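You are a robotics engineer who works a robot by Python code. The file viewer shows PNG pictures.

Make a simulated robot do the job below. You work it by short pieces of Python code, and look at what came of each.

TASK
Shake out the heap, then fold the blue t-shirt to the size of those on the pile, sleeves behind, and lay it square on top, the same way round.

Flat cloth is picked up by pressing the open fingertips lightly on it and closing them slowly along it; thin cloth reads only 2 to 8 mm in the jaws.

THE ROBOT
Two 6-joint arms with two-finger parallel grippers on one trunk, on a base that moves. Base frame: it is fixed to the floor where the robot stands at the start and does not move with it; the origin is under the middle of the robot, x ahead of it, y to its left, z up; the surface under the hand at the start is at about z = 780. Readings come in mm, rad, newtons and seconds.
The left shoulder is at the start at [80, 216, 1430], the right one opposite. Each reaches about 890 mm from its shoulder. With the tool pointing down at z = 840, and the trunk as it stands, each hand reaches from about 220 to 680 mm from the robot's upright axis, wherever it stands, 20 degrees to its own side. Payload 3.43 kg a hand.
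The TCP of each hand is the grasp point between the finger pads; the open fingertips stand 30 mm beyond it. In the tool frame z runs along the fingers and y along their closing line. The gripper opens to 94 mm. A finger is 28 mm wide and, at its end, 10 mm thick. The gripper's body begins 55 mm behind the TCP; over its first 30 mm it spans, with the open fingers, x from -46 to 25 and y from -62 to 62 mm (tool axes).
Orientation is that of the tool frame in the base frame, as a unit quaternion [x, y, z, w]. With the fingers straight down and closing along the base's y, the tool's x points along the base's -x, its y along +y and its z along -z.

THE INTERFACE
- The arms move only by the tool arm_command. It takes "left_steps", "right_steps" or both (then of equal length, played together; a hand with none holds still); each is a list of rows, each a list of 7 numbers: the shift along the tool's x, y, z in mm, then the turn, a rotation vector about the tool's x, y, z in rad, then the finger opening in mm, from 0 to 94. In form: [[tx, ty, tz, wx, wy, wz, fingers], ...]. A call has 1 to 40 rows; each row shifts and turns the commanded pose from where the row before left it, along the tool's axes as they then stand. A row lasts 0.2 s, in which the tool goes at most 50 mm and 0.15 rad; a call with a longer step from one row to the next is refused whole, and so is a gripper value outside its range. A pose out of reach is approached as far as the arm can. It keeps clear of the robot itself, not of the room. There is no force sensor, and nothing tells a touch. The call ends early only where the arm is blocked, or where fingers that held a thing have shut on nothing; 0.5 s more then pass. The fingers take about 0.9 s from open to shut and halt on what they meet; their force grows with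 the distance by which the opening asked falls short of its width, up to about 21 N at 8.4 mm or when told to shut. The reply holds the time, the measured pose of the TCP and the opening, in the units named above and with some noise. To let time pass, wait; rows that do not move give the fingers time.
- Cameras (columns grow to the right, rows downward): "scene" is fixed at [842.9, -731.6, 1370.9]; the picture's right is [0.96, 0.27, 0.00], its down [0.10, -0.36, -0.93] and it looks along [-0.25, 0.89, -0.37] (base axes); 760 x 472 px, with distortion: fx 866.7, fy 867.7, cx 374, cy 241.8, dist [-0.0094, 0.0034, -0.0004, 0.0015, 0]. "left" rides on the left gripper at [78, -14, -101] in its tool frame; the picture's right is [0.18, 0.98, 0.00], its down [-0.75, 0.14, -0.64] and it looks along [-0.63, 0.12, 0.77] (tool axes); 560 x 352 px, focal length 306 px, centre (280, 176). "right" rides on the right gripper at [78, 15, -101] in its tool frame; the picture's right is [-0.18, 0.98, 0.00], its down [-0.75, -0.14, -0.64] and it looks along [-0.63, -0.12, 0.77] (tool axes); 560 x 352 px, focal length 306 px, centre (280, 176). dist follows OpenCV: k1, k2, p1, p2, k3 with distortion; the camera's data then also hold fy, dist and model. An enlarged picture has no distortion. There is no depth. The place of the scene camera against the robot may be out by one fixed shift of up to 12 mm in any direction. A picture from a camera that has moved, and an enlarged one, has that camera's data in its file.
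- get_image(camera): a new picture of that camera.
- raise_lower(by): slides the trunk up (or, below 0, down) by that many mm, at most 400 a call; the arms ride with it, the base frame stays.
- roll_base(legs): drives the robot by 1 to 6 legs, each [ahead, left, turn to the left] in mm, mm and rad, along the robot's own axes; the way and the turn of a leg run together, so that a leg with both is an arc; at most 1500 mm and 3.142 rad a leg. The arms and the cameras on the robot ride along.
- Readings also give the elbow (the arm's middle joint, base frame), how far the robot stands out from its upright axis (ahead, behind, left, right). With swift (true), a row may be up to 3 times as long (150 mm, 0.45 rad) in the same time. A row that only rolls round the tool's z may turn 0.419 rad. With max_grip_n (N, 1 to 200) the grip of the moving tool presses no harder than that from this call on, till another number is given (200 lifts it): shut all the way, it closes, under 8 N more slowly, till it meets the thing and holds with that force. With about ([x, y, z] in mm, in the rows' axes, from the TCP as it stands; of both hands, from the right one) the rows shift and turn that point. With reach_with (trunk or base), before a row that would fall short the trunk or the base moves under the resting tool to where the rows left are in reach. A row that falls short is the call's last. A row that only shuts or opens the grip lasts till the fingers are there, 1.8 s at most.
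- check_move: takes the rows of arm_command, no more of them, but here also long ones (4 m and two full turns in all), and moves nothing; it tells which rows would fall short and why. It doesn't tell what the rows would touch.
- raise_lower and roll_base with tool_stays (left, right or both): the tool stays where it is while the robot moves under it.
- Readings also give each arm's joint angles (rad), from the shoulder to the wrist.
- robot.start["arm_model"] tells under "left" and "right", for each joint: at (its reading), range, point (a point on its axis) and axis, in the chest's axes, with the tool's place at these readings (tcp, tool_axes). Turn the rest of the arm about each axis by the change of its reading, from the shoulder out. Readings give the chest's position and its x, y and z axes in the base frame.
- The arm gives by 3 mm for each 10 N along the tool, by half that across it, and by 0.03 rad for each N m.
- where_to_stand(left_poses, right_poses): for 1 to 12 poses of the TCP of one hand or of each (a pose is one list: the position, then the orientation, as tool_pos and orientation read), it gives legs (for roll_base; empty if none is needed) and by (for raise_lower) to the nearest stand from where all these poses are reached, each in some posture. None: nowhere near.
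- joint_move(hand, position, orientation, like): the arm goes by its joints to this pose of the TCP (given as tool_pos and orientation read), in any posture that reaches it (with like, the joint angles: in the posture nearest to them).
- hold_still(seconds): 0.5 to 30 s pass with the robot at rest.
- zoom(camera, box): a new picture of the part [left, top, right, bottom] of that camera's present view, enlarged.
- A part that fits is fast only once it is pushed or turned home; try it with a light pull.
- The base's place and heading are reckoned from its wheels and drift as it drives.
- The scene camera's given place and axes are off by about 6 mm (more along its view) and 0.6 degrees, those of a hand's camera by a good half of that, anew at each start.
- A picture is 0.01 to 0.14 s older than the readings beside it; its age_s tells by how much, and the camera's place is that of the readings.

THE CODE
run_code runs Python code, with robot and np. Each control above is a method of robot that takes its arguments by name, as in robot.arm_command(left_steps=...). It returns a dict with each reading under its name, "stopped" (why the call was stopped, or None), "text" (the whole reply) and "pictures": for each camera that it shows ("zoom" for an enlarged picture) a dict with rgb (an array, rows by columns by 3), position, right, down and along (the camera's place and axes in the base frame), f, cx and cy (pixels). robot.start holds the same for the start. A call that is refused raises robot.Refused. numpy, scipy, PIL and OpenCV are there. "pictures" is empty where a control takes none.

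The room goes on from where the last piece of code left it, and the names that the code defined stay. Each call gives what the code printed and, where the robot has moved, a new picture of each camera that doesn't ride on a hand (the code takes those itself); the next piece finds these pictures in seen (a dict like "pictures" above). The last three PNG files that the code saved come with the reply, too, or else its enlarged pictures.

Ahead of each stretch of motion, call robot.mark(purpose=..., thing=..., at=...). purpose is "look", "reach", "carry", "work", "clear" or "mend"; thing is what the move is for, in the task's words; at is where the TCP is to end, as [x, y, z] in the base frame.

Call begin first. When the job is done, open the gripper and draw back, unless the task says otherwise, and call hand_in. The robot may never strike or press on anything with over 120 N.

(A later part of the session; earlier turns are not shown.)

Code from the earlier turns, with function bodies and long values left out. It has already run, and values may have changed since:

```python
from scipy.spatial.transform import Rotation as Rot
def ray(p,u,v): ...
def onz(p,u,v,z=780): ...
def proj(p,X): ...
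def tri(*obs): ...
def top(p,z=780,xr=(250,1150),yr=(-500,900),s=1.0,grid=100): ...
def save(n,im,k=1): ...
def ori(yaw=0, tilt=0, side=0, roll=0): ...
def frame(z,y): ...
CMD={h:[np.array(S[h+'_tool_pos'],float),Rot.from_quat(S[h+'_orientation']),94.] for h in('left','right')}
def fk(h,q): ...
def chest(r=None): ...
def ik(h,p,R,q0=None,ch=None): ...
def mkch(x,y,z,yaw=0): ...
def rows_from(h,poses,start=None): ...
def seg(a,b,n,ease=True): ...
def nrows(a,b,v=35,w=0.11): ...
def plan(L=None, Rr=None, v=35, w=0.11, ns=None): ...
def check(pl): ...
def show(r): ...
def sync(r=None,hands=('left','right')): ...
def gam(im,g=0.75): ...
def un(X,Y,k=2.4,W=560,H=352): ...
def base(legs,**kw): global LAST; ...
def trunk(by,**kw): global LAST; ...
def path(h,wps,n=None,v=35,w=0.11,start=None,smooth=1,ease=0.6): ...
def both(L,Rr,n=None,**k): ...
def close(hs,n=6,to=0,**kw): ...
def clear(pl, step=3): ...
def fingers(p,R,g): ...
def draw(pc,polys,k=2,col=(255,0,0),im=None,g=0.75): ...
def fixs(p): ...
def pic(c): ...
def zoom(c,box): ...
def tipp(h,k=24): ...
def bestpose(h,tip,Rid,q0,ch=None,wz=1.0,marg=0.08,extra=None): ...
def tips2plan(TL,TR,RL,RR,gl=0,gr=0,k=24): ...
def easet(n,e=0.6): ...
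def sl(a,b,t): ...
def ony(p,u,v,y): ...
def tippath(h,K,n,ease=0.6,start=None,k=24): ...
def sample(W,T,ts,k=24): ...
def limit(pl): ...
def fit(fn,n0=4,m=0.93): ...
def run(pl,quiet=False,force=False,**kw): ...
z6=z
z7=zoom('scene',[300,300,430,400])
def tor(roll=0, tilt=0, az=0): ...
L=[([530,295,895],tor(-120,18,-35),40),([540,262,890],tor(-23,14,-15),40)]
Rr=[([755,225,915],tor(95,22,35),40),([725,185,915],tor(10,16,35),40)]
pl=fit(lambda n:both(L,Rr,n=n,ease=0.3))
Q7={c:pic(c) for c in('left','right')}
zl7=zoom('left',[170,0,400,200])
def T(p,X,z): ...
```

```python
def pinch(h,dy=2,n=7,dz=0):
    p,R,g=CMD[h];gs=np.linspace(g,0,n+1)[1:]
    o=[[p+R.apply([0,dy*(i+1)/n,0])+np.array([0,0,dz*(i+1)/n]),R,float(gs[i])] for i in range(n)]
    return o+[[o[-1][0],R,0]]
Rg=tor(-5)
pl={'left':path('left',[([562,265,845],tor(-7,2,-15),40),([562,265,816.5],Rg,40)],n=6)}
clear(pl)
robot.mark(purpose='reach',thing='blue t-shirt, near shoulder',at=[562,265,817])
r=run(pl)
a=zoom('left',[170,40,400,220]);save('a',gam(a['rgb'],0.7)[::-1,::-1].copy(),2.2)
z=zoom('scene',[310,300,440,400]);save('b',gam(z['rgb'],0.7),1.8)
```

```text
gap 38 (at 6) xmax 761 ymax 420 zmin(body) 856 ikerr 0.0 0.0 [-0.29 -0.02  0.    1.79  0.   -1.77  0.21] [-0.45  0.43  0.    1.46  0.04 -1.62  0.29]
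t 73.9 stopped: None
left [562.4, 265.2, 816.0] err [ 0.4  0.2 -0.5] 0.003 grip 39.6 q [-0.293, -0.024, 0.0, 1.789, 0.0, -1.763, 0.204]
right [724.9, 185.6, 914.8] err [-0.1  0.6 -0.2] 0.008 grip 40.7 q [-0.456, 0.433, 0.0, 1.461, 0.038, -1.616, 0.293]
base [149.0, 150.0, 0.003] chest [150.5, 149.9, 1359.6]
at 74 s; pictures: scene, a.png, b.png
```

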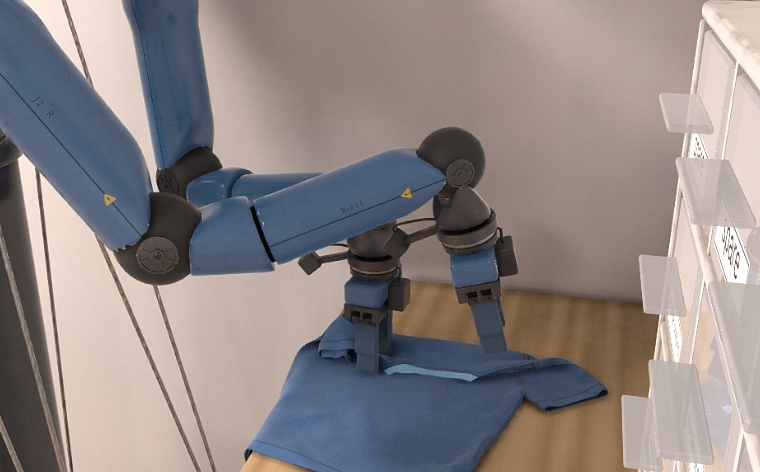

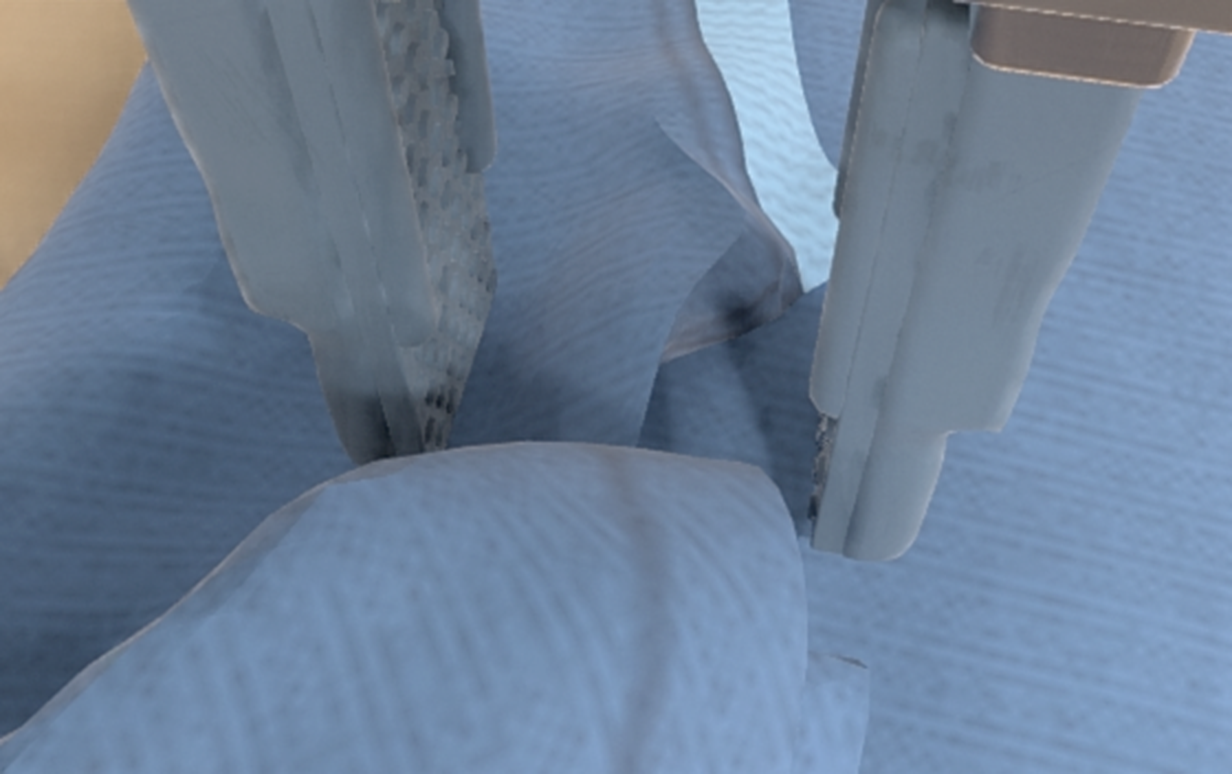

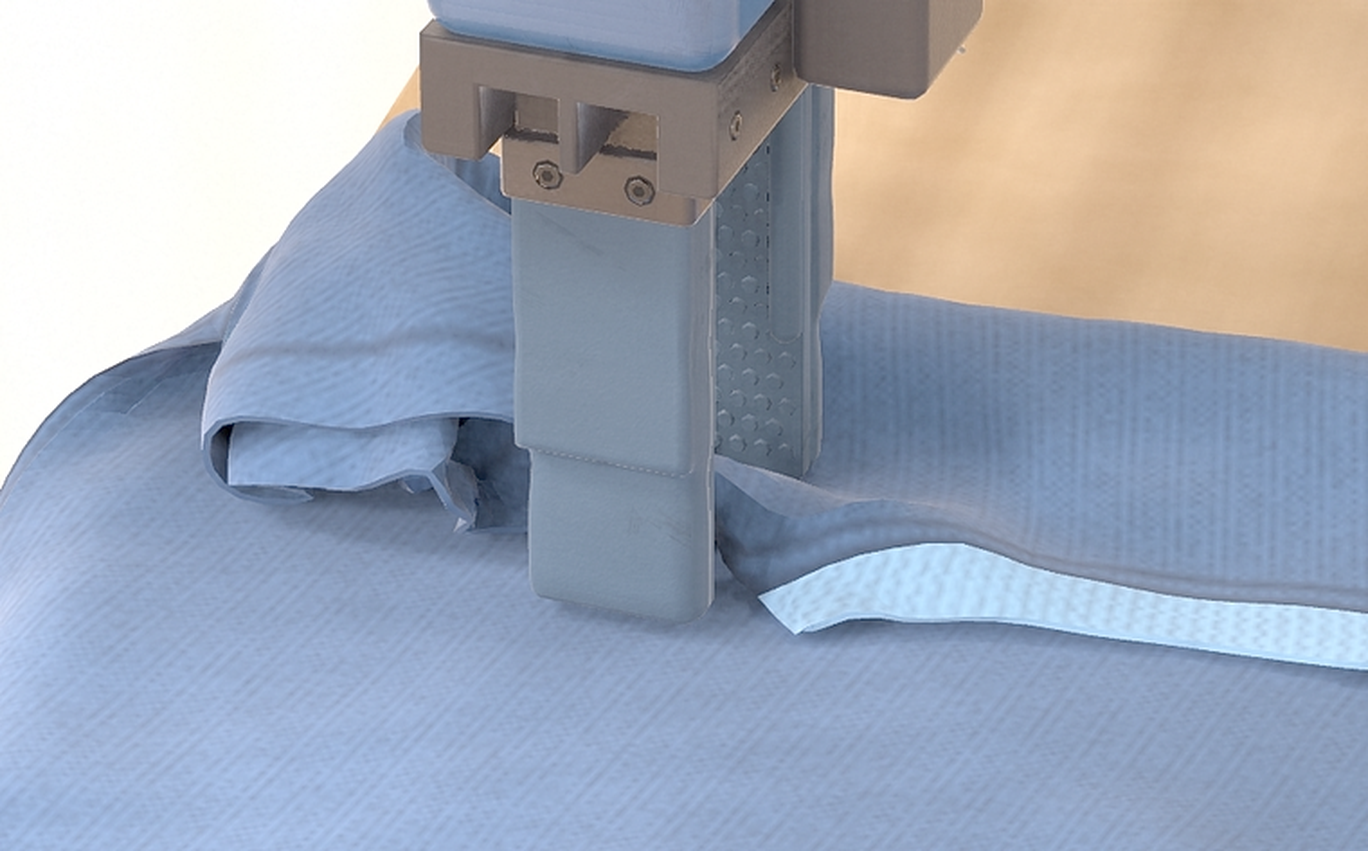

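```python
p,R,g=CMD['left']
gs=np.linspace(g,0,8)[1:]
pl={'left':[[p+np.array([2.5*min(1,(i+1)/2),2*(i+1)/7,0]),R,float(gs[i])] for i in range(7)]};pl['left'].append(pl['left'][-1])
r=run(pl)
a=zoom('left',[170,40,400,220]);save('a',gam(a['rgb'],0.7)[::-1,::-1].copy(),2.2)
z=zoom('scene',[310,300,440,400]);save('b',gam(z['rgb'],0.7),1.8)
```

```text
t 76.5 stopped: None
left [564.8, 266.8, 815.4] err [ 0.3 -0.2 -1.1] 0.002 grip 2.7 q [-0.288, -0.019, 0.0, 1.782, -0.002, -1.763, 0.197]
right [724.9, 185.6, 914.9] err [-0.1  0.6 -0.1] 0.008 grip 40.7 q [-0.456, 0.433, 0.0, 1.461, 0.038, -1.616, 0.293]
base [149.0, 150.0, 0.003] chest [150.4, 149.9, 1359.6]
at 77 s; pictures: scene, a.png, b.png
```

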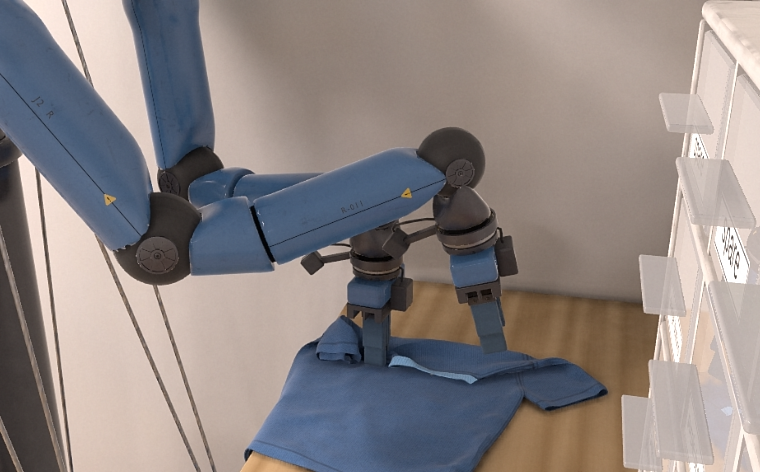

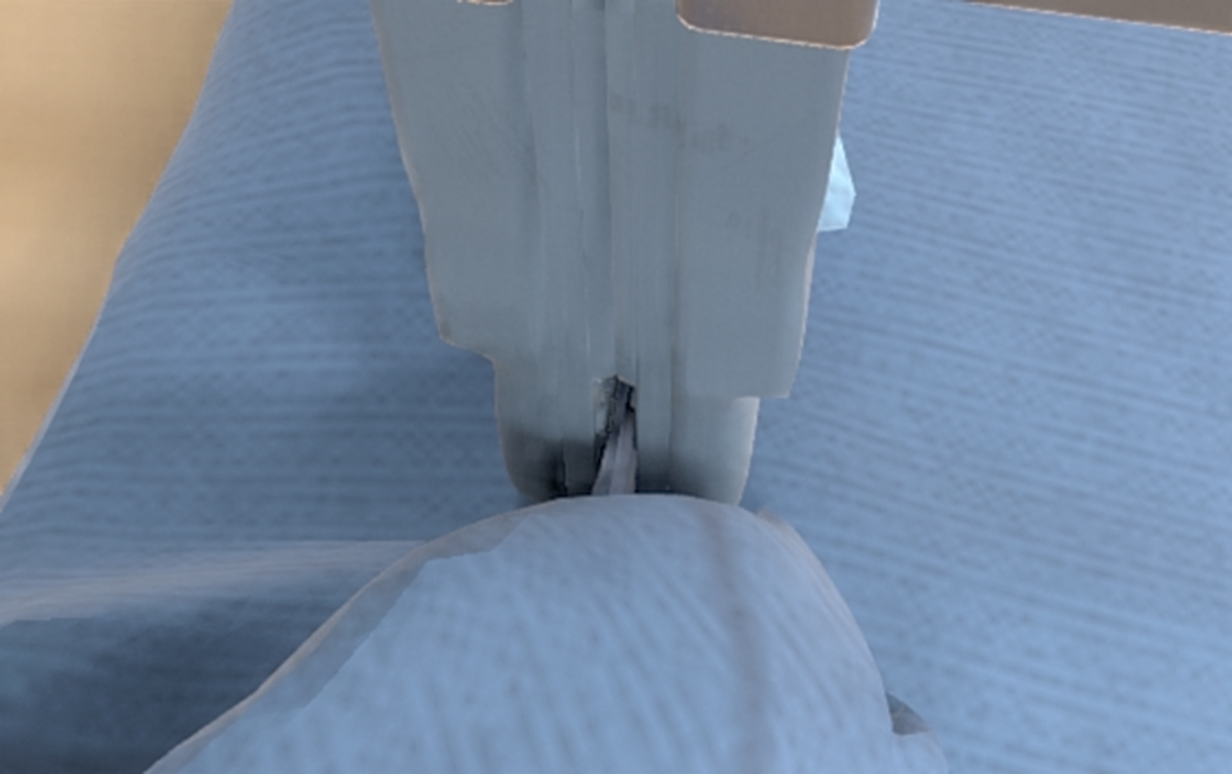

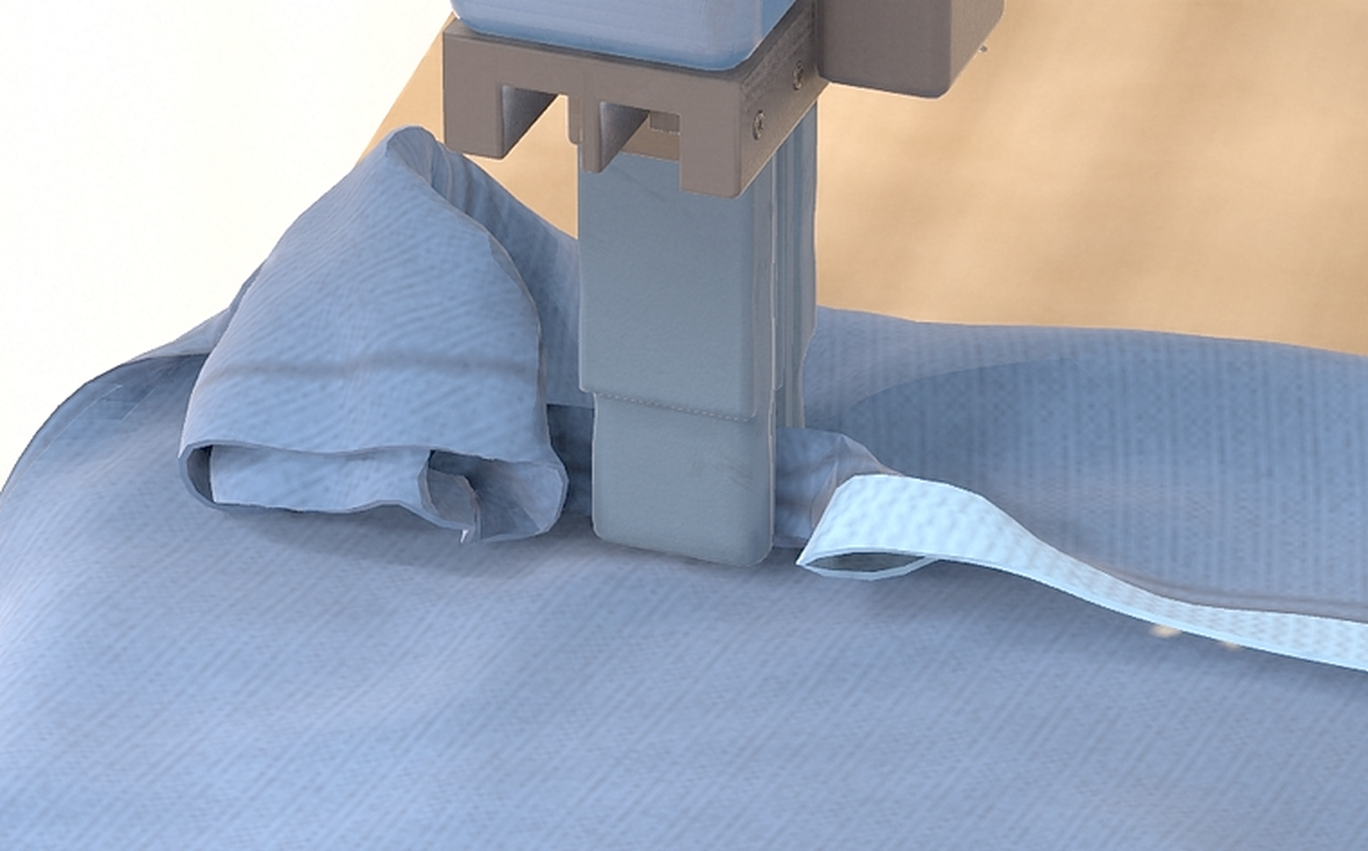

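```python
tl=tipp('left');Rl=tor(-5,30,-45)
Rr_=tor(15,6,35);tr=np.array([720,270,787.5])
L=[(tl+[0,4,12]-Rl.apply([0,0,24]),Rl,0),(tl+[0,4,12.2]-Rl.apply([0,0,24]),Rl,0)]
Rr=[(tr+[0,-12,32]-Rr_.apply([0,0,30]),tor(14,8,35),44),(tr-Rr_.apply([0,0,30]),Rr_,44)]
pl={'left':path('left',L,n=5),'right':path('right',Rr,n=8)};pl['left']+= [pl['left'][-1]]*3
clear(pl,1);print(limit(pl))
robot.mark(purpose='reach',thing='blue t-shirt, far shoulder',at=list(pl['right'][-1][0].round(0)))
r=run(pl)
a=zoom('right',[170,40,400,220]);save('a',gam(a['rgb'],0.7)[::-1,::-1].copy(),2.2)
z=zoom('scene',[420,310,570,420]);save('b',gam(z['rgb'],0.7),1.8)
```

```text
gap 36 (at 7) xmax 768 ymax 419 zmin(body) 848 ikerr 0.0 0.0 [-0.05 -0.28  0.    1.98  0.35 -1.3  -0.06] [-0.6   0.7   0.    0.72  0.   -1.31  0.34]
0.9275685550039152
t 78.7 stopped: None
left [556.2, 279.7, 824.9] err [ 0.2  0.2 -0.6] 0.004 grip 2.7 q [-0.051, -0.284, 0.0, 1.974, 0.356, -1.3, -0.066]
right [717.8, 269.0, 816.9] err [ 0.4  0.8 -0.4] 0.006 grip 43.6 q [-0.604, 0.698, 0.0, 0.721, -0.003, -1.311, 0.346]
base [149.0, 150.0, 0.003] chest [150.2, 149.9, 1359.6]
at 79 s; pictures: scene, a.png, b.png
```

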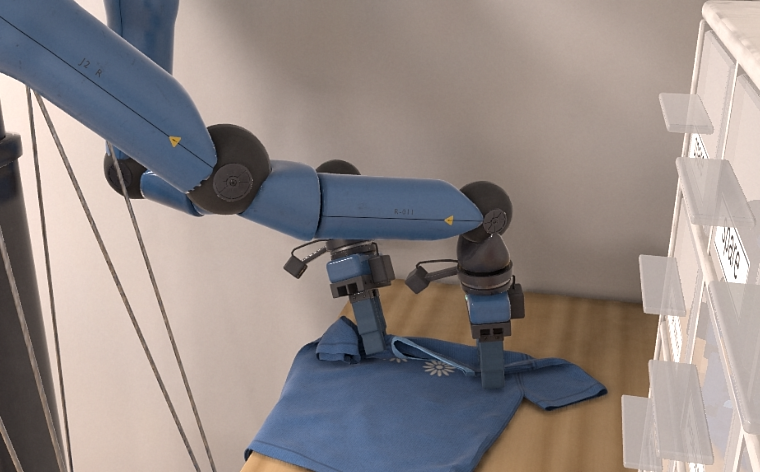

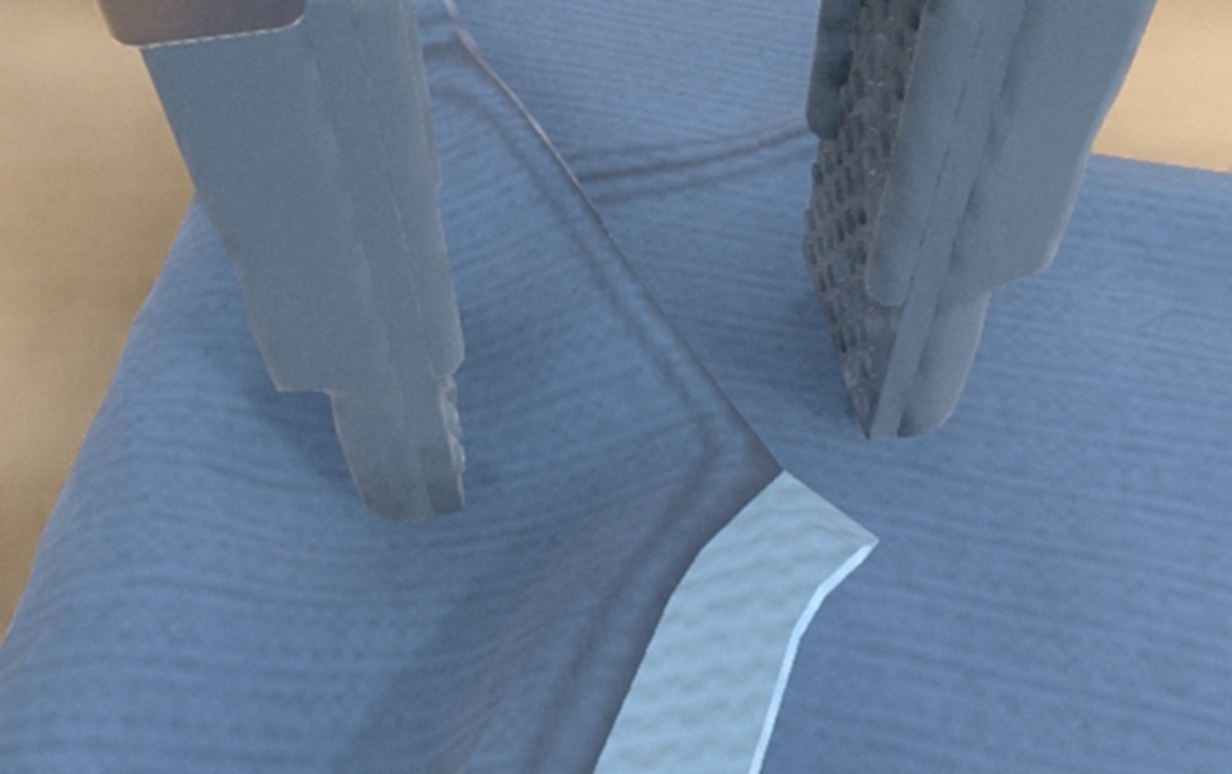

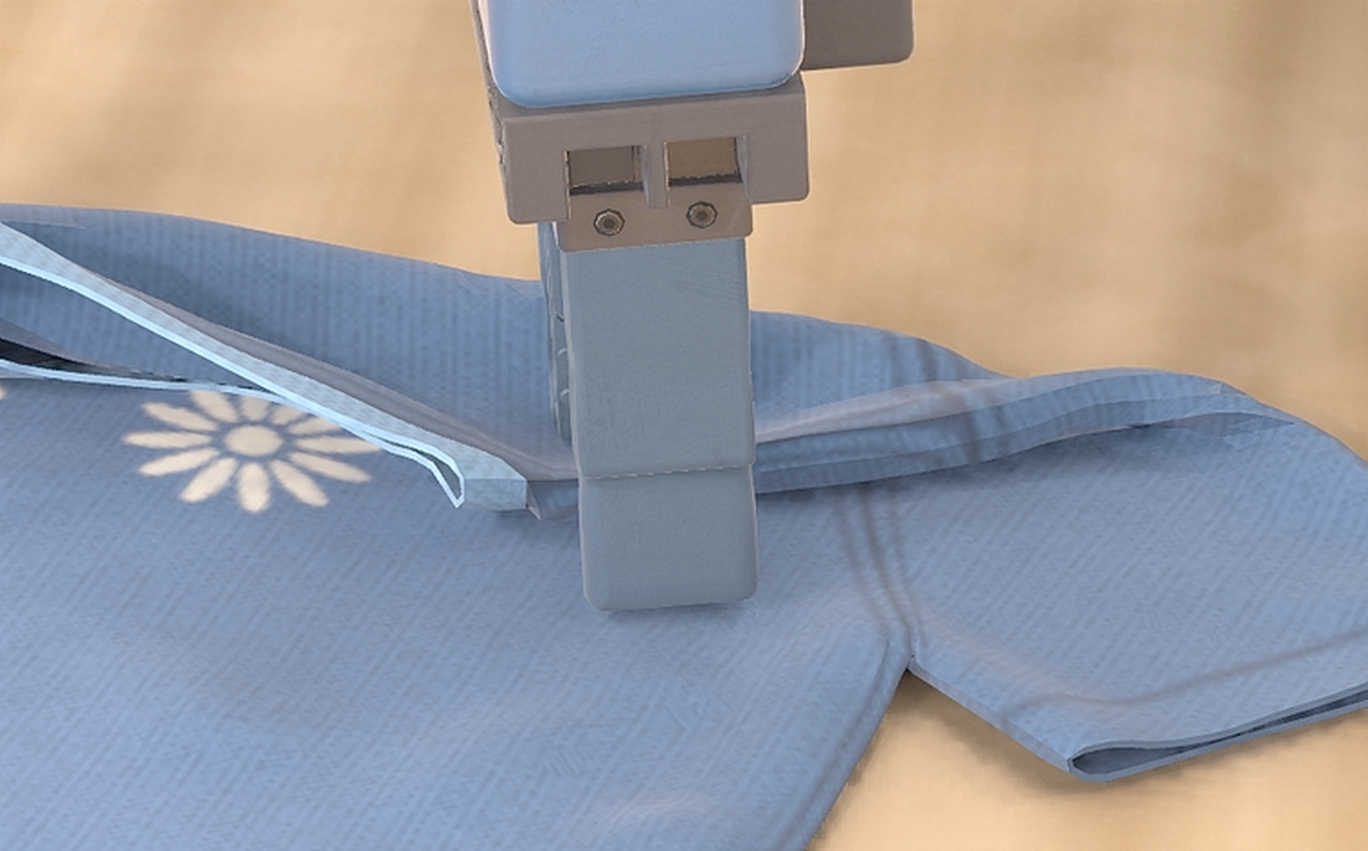

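```python
r=run({'right':pinch('right',dy=4)})
a=zoom('right',[170,40,400,220]);save('a',gam(a['rgb'],0.7)[::-1,::-1].copy(),2.2)
z=zoom('scene',[420,310,570,420]);save('b',gam(z['rgb'],0.7),1.8)
print(tipp('left'),tipp('right'))
```

```text
t 82.2 stopped: None
left [556.2, 279.7, 824.9] err [ 0.2  0.2 -0.6] 0.004 grip 2.7 q [-0.051, -0.284, 0.0, 1.974, 0.356, -1.3, -0.066]
right [717.0, 273.1, 817.5] err [0.6 1.  0. ] 0.004 grip 2.7 q [-0.609, 0.709, 0.0, 0.703, -0.002, -1.306, 0.351]
base [149.0, 150.0, 0.003] chest [150.1, 149.9, 1359.6]
[564.5 271.  804.7] [718.44483647 273.49967426 793.61013473]
at 82 s; pictures: scene, a.png, b.png
```

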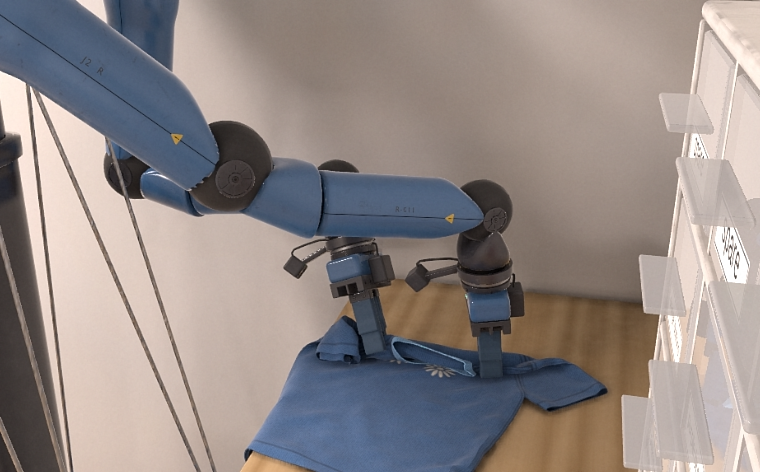

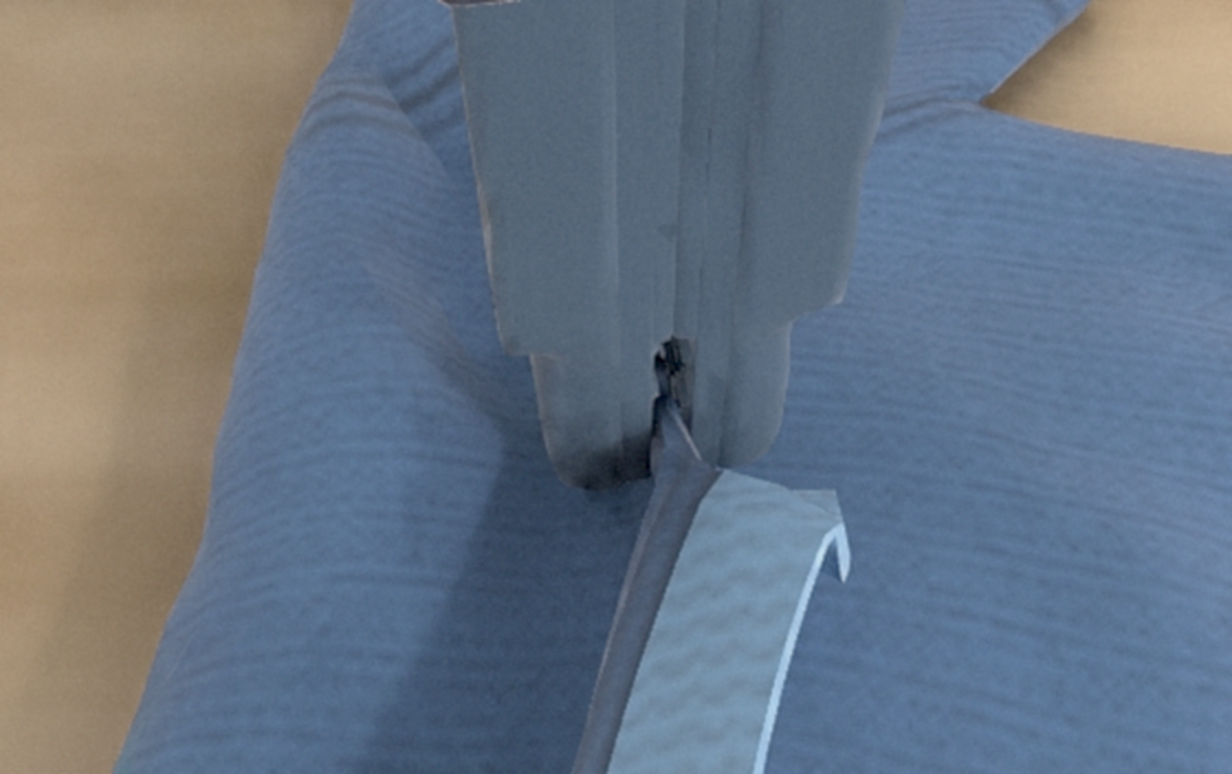

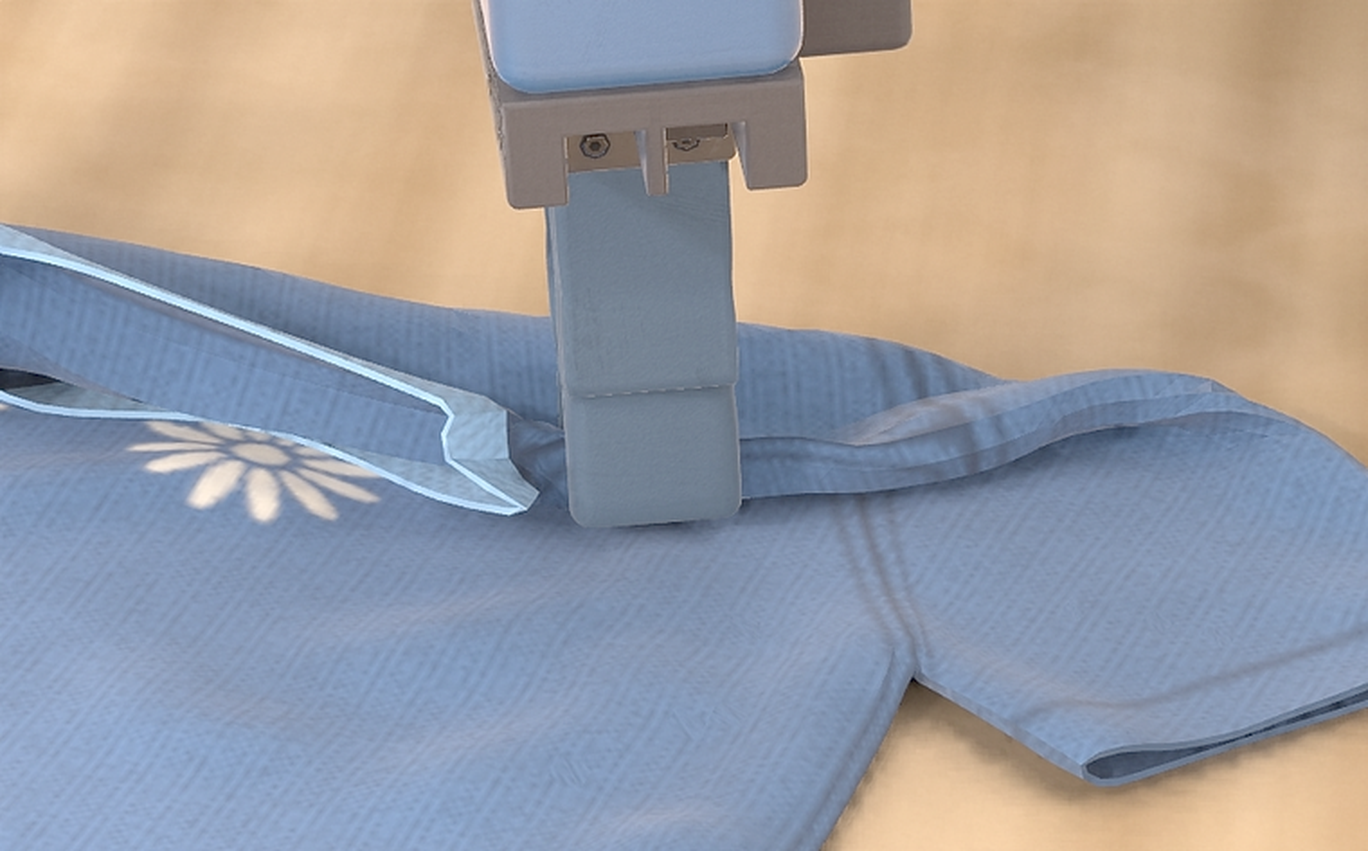

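```python
robot.mark(purpose='work',thing='blue t-shirt: lift it by the shoulders to shake it out',at=[760,300,1250])
r=trunk(147)
def tp(tip,R,g=0,k=24): return (np.array(tip,float)-R.apply([0,0,k]),R,g)
KL=[tp([604,300,1235],tor(-30,36,-15))];KR=[tp([760,300,1235],tor(32,22,42))]
WL,WR=tippath('left',KL,0),tippath('right',KR,0)
ts=easet(10);pl={'left':sample(WL,[0,1],ts),'right':sample(WR,[0,1],ts)}
clear(pl,2);print(limit(pl));r=run(pl)
a=pic('scene');save('a',gam(a['rgb'],0.7),2)
```

```text
t 84.6 stopped: None
left [556.7, 279.6, 970.8] err [0. 0. 0.] 0.0 grip 2.7 q [-0.052, -0.283, 0.0, 1.972, 0.356, -1.299, -0.066]
right [717.2, 273.3, 963.1] err [0. 0. 0.] 0.0 grip 2.3 q [-0.609, 0.709, 0.0, 0.7, -0.003, -1.302, 0.351]
base [149.0, 150.0, 0.003] chest [150.7, 150.1, 1506.2]
gap 35 (at 0) xmax 792 ymax 418 zmin(body) 1010 ikerr 11.6 0.0 [-0.12  0.08  0.    2.57  0.09 -2.01 -0.33] [-0.58  0.8   0.    1.43  0.06 -1.85  0.05]
0.7887287510466118
Traceback (most recent call last):
  File "code46", line 8, in <module>
    clear(pl,2);print(limit(pl));r=run(pl)
                                   ~~~^^^^
  File "code38", line 10, in run
    if 'every row is in reach' not in t: raise RuntimeError(t)
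                                         ^^^^^^^^^^^^^^^^^^^^^
RuntimeError: left hand would fall short: row 9, 10 (row 9: joint 3, 5 at its end (1 is at the shoulder); short by 9.0 mm and 0.017 rad; no clear posture reaches the last pose from here; it does with the base -71.0 mm ahead and 71.0 to the left; it does with the tool turned by [0.367, -0.244, 0.297] rad about the base axes; with reach_with the robot looks for a place from which the rows are in reach)
at 85 s; pictures: scene
```

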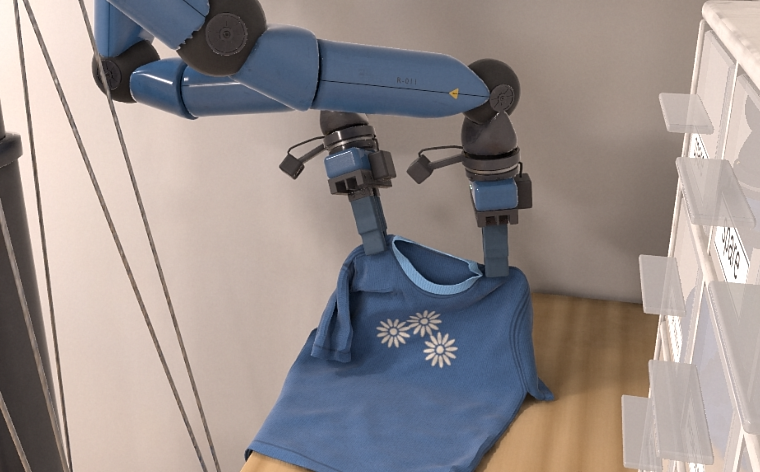

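```python
KL=[tp([645,300,1225],tor(-40,38,-15))];KR=[tp([801,300,1225],tor(30,26,40))]
WL,WR=tippath('left',KL,0),tippath('right',KR,0)
ts=easet(10);pl={'left':sample(WL,[0,1],ts),'right':sample(WR,[0,1],ts)}
clear(pl,2);print(limit(pl));r=run(pl)
a=pic('scene');save('a',gam(a['rgb'],0.7),2)
```

```text
gap 35 (at 0) xmax 827 ymax 417 zmin(body) 1009 ikerr 0.0 0.0 [-0.1   0.13  0.    2.47  0.1  -1.94 -0.52] [-0.55  0.83  0.    1.32  0.07 -1.7   0.05]
0.780855300707901
t 88.3 stopped: None
left [630.3, 303.3, 1245.4] err [-0.4 -0.5  1.5] 0.005 grip 2.7 q [-0.11, 0.136, 0.0, 2.473, 0.093, -1.948, -0.522]
right [792.5, 292.2, 1247.4] err [-0.4 -1.   0.8] 0.003 grip 2.5 q [-0.548, 0.827, 0.0, 1.326, 0.066, -1.705, 0.051]
base [149.0, 150.0, 0.003] chest [150.9, 149.8, 1506.2]
at 89 s; pictures: scene, a.png
```

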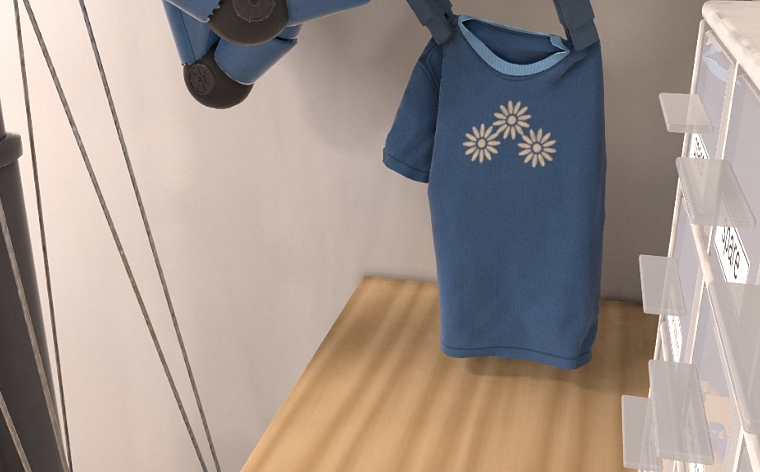

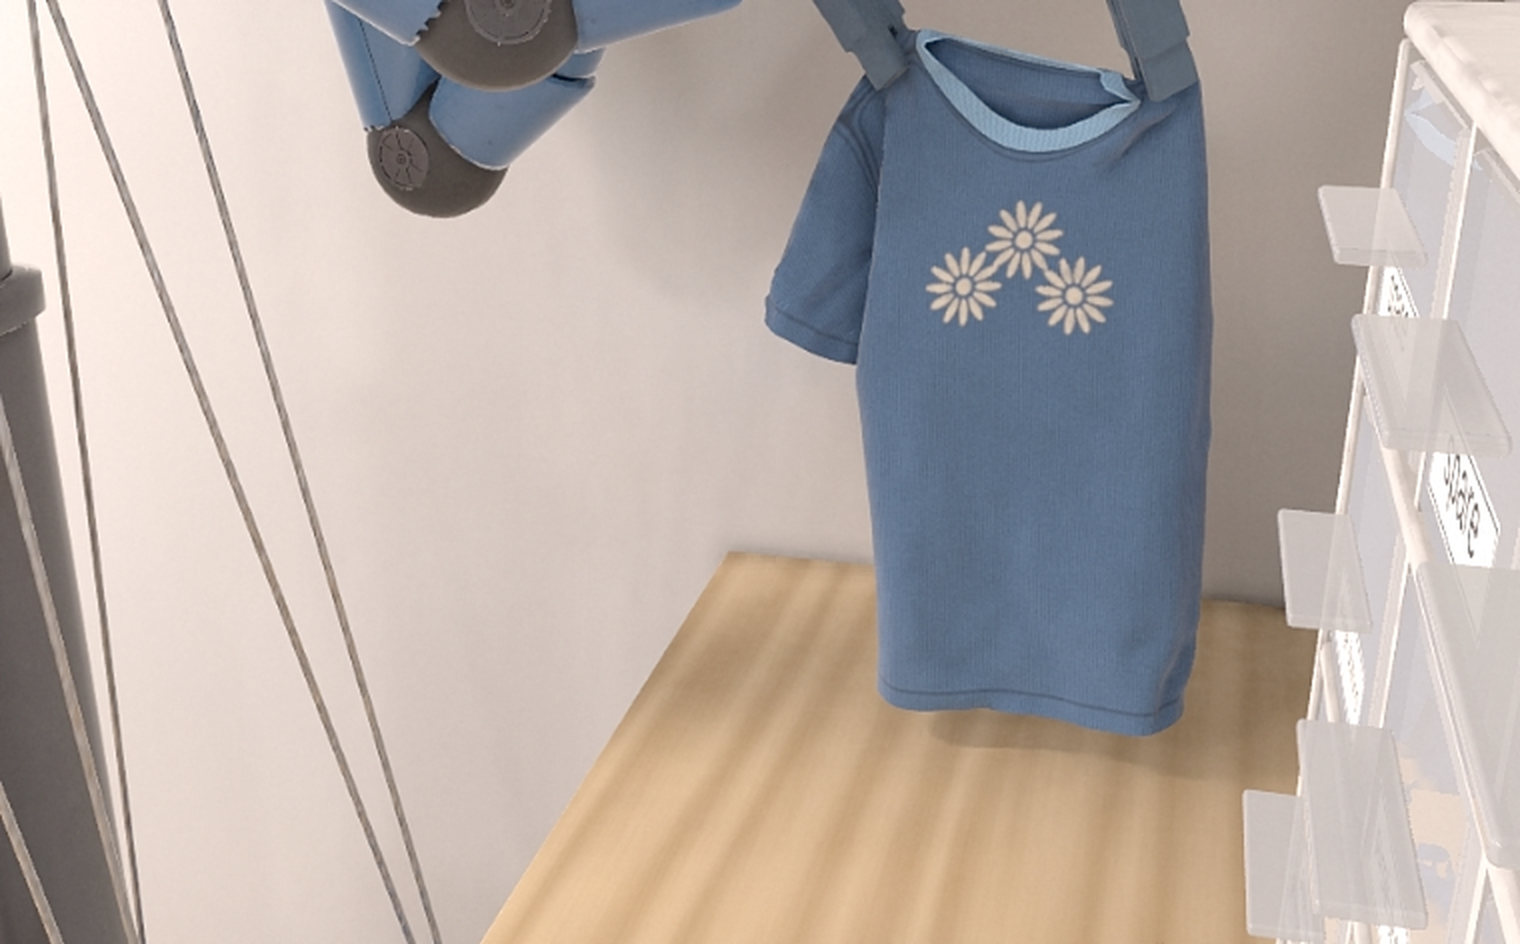

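```python
offs=[(0,-50,12),(0,45,-5),(0,-60,14),(0,45,-5),(0,-60,14),(0,45,-5),(0,-40,10),(0,0,0),(0,0,0),(0,0,0)]
pl={h:[[CMD[h][0]+np.array(o,float),CMD[h][1],0] for o in offs] for h in CMD}
clear(pl,1)
print(robot.check_move(**{h+'_steps':rows_from(h,pl[h]) for h in pl})['text'])
```

```text
gap 32 (at 2) xmax 827 ymax 429 zmin(body) 1103 ikerr 0.0 0.0 [-0.1   0.13  0.    2.47  0.1  -1.94 -0.52] [-0.55  0.83  0.    1.32  0.07 -1.7   0.05]
every row is in reach
at 90 s; pictures: scene
```

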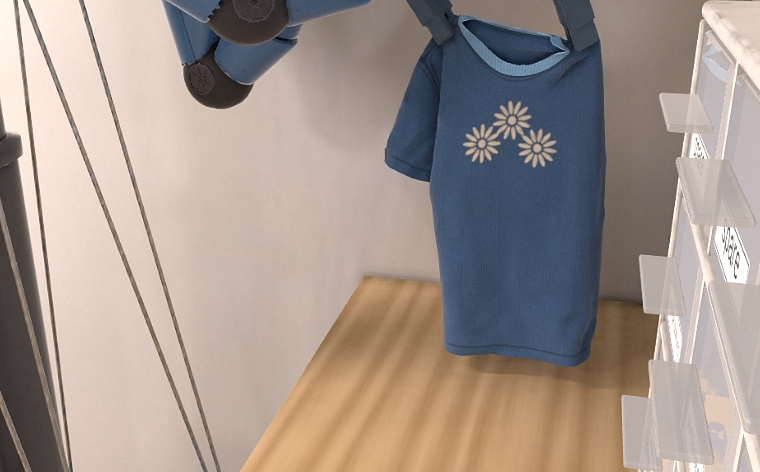

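```python
robot.mark(purpose='work',thing='blue t-shirt: shake it out',at=list(CMD['right'][0].round(0)))
r=run(pl,swift=True)
a=zoom('scene',[340,0,680,400]);save('a',gam(a['rgb'],0.7),2)
b=pic('left');save('b',gam(b['rgb'],0.7)[::-1,::-1].copy(),2)
c=pic('right');save('c',gam(c['rgb'],0.7)[::-1,::-1].copy(),2)
```

```text
t 93.2 stopped: None
left [629.7, 304.0, 1245.0] err [-1.   0.2  1.1] 0.006 grip 2.7 q [-0.11, 0.134, 0.0, 2.475, 0.094, -1.946, -0.52]
right [792.0, 293.0, 1247.5] err [-0.9 -0.2  0.9] 0.003 grip 2.5 q [-0.548, 0.827, 0.0, 1.326, 0.066, -1.705, 0.051]
base [149.0, 150.4, 0.003] chest [150.5, 150.2, 1506.2]
at 95 s; pictures: scene, a.png, b.png, c.png
```

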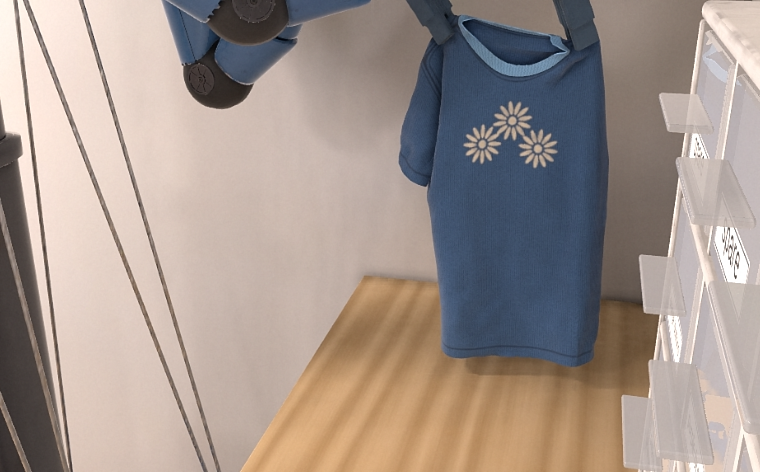

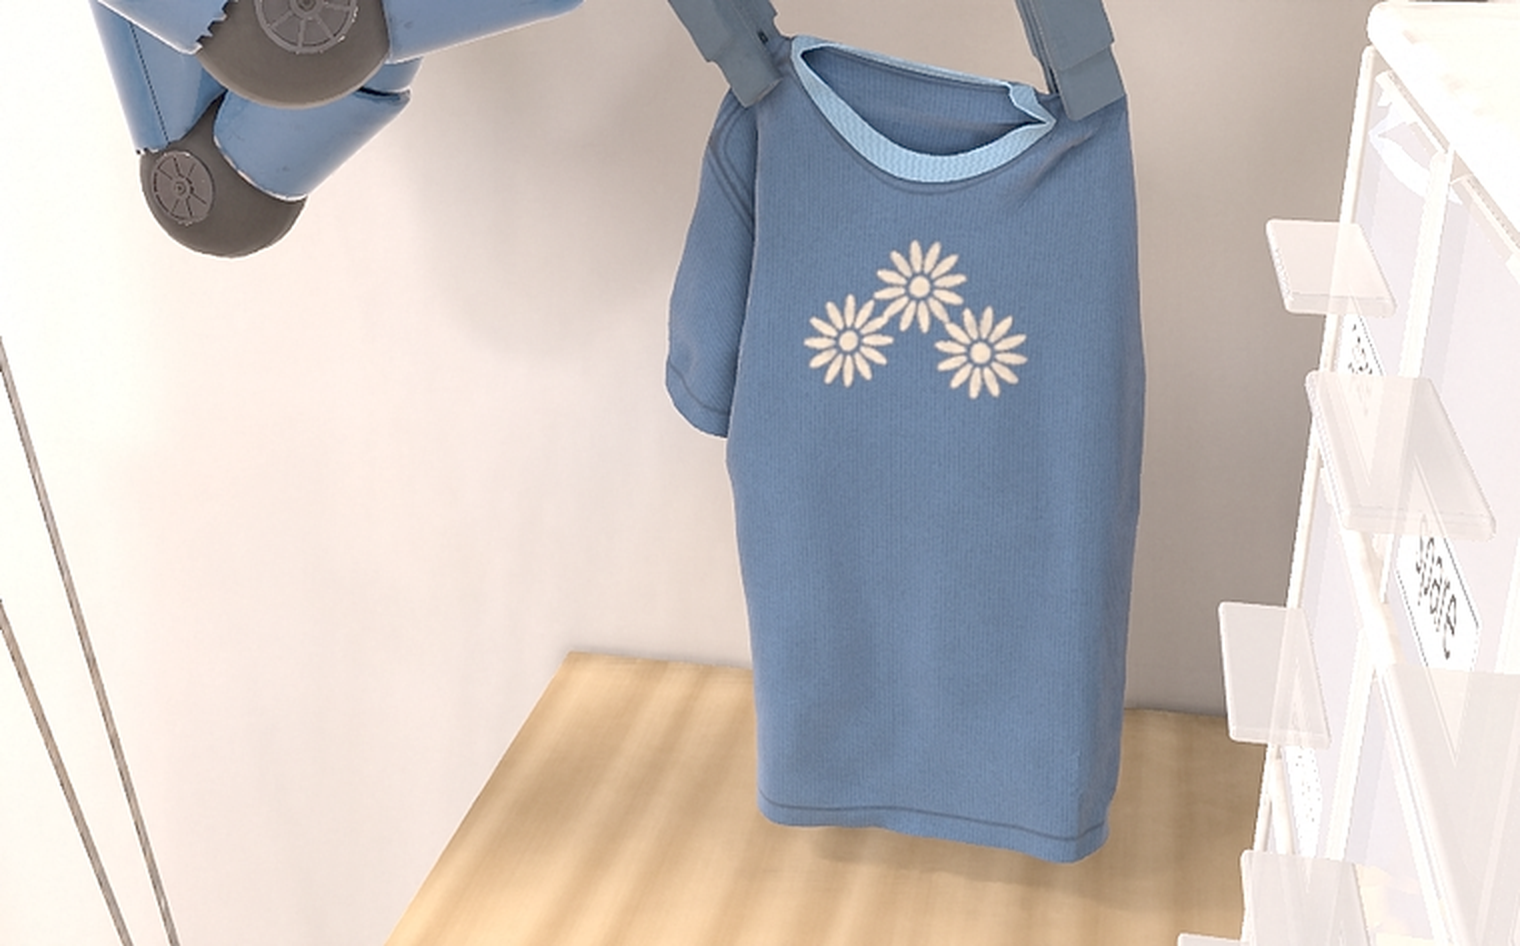

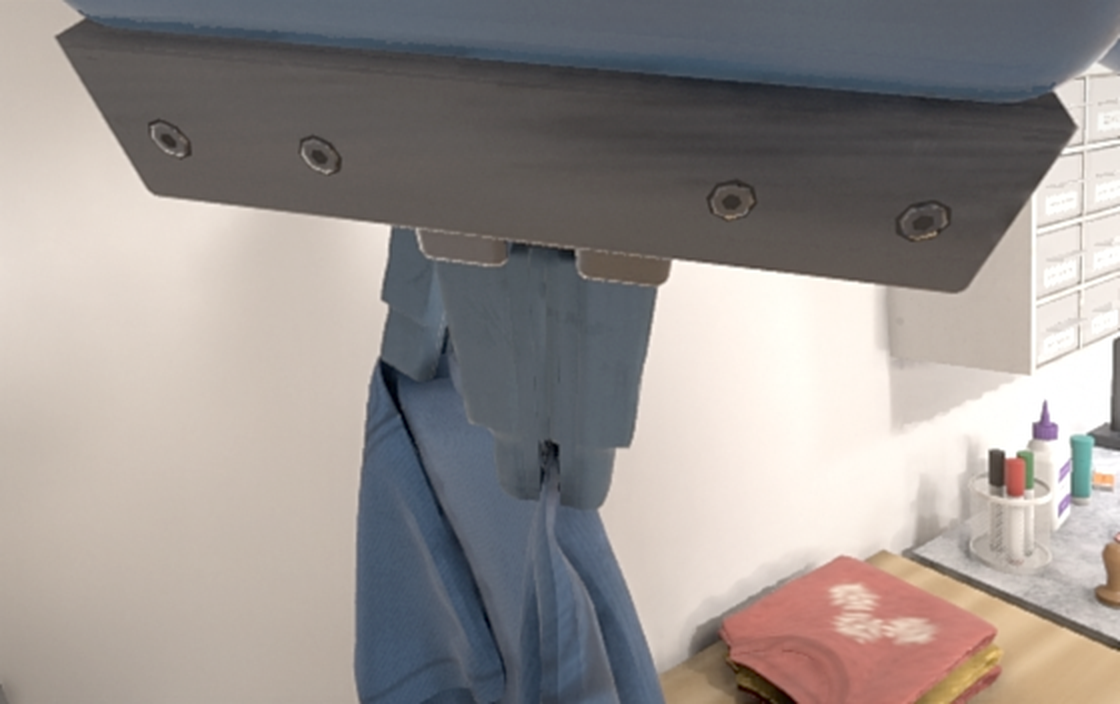

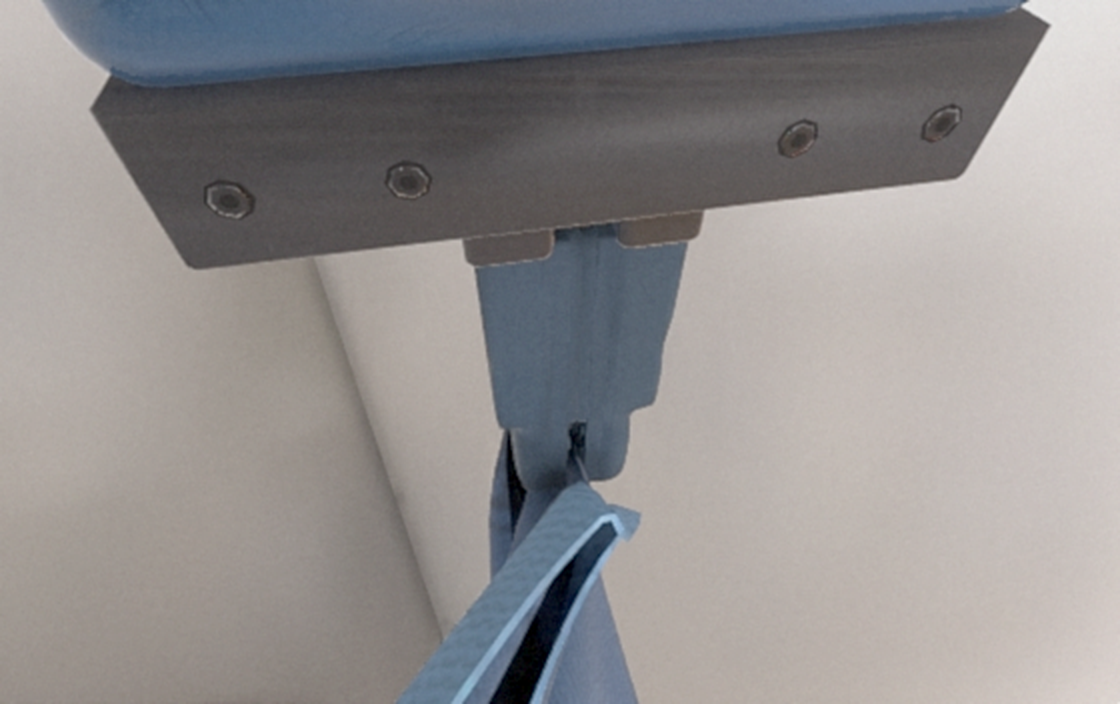

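```python
print(ony(pic('scene'),512,359,300))
KL=[tp([632,452,1225],tor(-22,42,8)),tp([630,425,1185],tor(-22,40,5)),tp([622,240,1005],tor(-28,32,-25))]
KR=[tp([788,452,1225],tor(28,34,42)),tp([786,425,1185],tor(28,32,42)),tp([778,240,1005],tor(24,24,40))]
WL,WR=tippath('left',KL,0),tippath('right',KR,0)
ts=np.r_[easet(7,0.9),1+0.5,2,2+easet(9,0.3)]
pl={'left':sample(WL,[0,1,2,3],ts),'right':sample(WR,[0,1,2,3],ts)}
clear(pl,1);print(limit(pl));check(pl)
```

```text
[742.73013996 300.         798.33398774]
gap 43 (at 6) xmax 826 ymax 504 zmin(body) 1045 ikerr 0.0 0.0 [-0.26 -0.17  0.    2.03  0.1  -1.31 -0.23] [-0.48  0.53  0.    1.16  0.09 -1.28  0.05]
0.6636174819543977
18 rows; every row is in reach
at 96 s; pictures: scene
```

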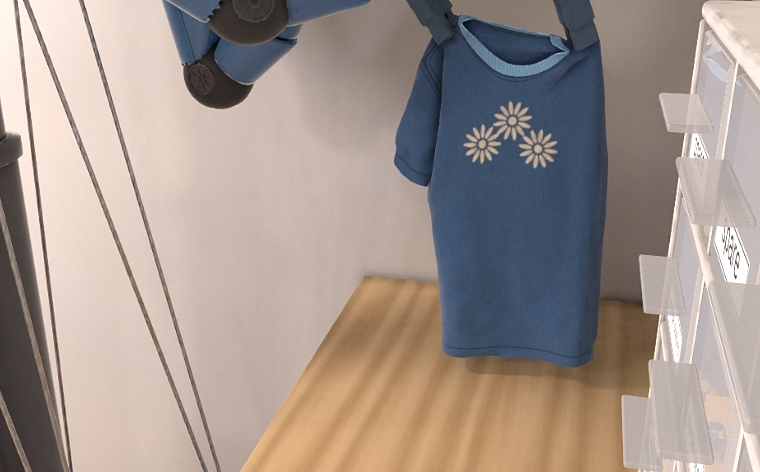

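```python
robot.mark(purpose='work',thing='blue t-shirt: lay it face down',at=[770,30,825])
r=run(pl)
a=zoom('scene',[300,100,660,440]);save('a',gam(a['rgb'],0.7),2)
b=pic('left');save('b',gam(b['rgb'],0.7)[::-1,::-1].copy(),2)
```

```text
t 100.0 stopped: None
left [610.1, 245.7, 1026.1] err [-0.4  0.3  0.7] 0.006 grip 2.7 q [-0.26, -0.169, 0.0, 2.035, 0.093, -1.309, -0.225]
right [770.0, 233.4, 1027.4] err [-0.5 -0.3  0.5] 0.005 grip 2.3 q [-0.476, 0.529, 0.0, 1.164, 0.096, -1.283, 0.051]
base [149.0, 150.0, 0.003] chest [150.4, 150.2, 1506.2]
at 101 s; pictures: scene, a.png, b.png
```

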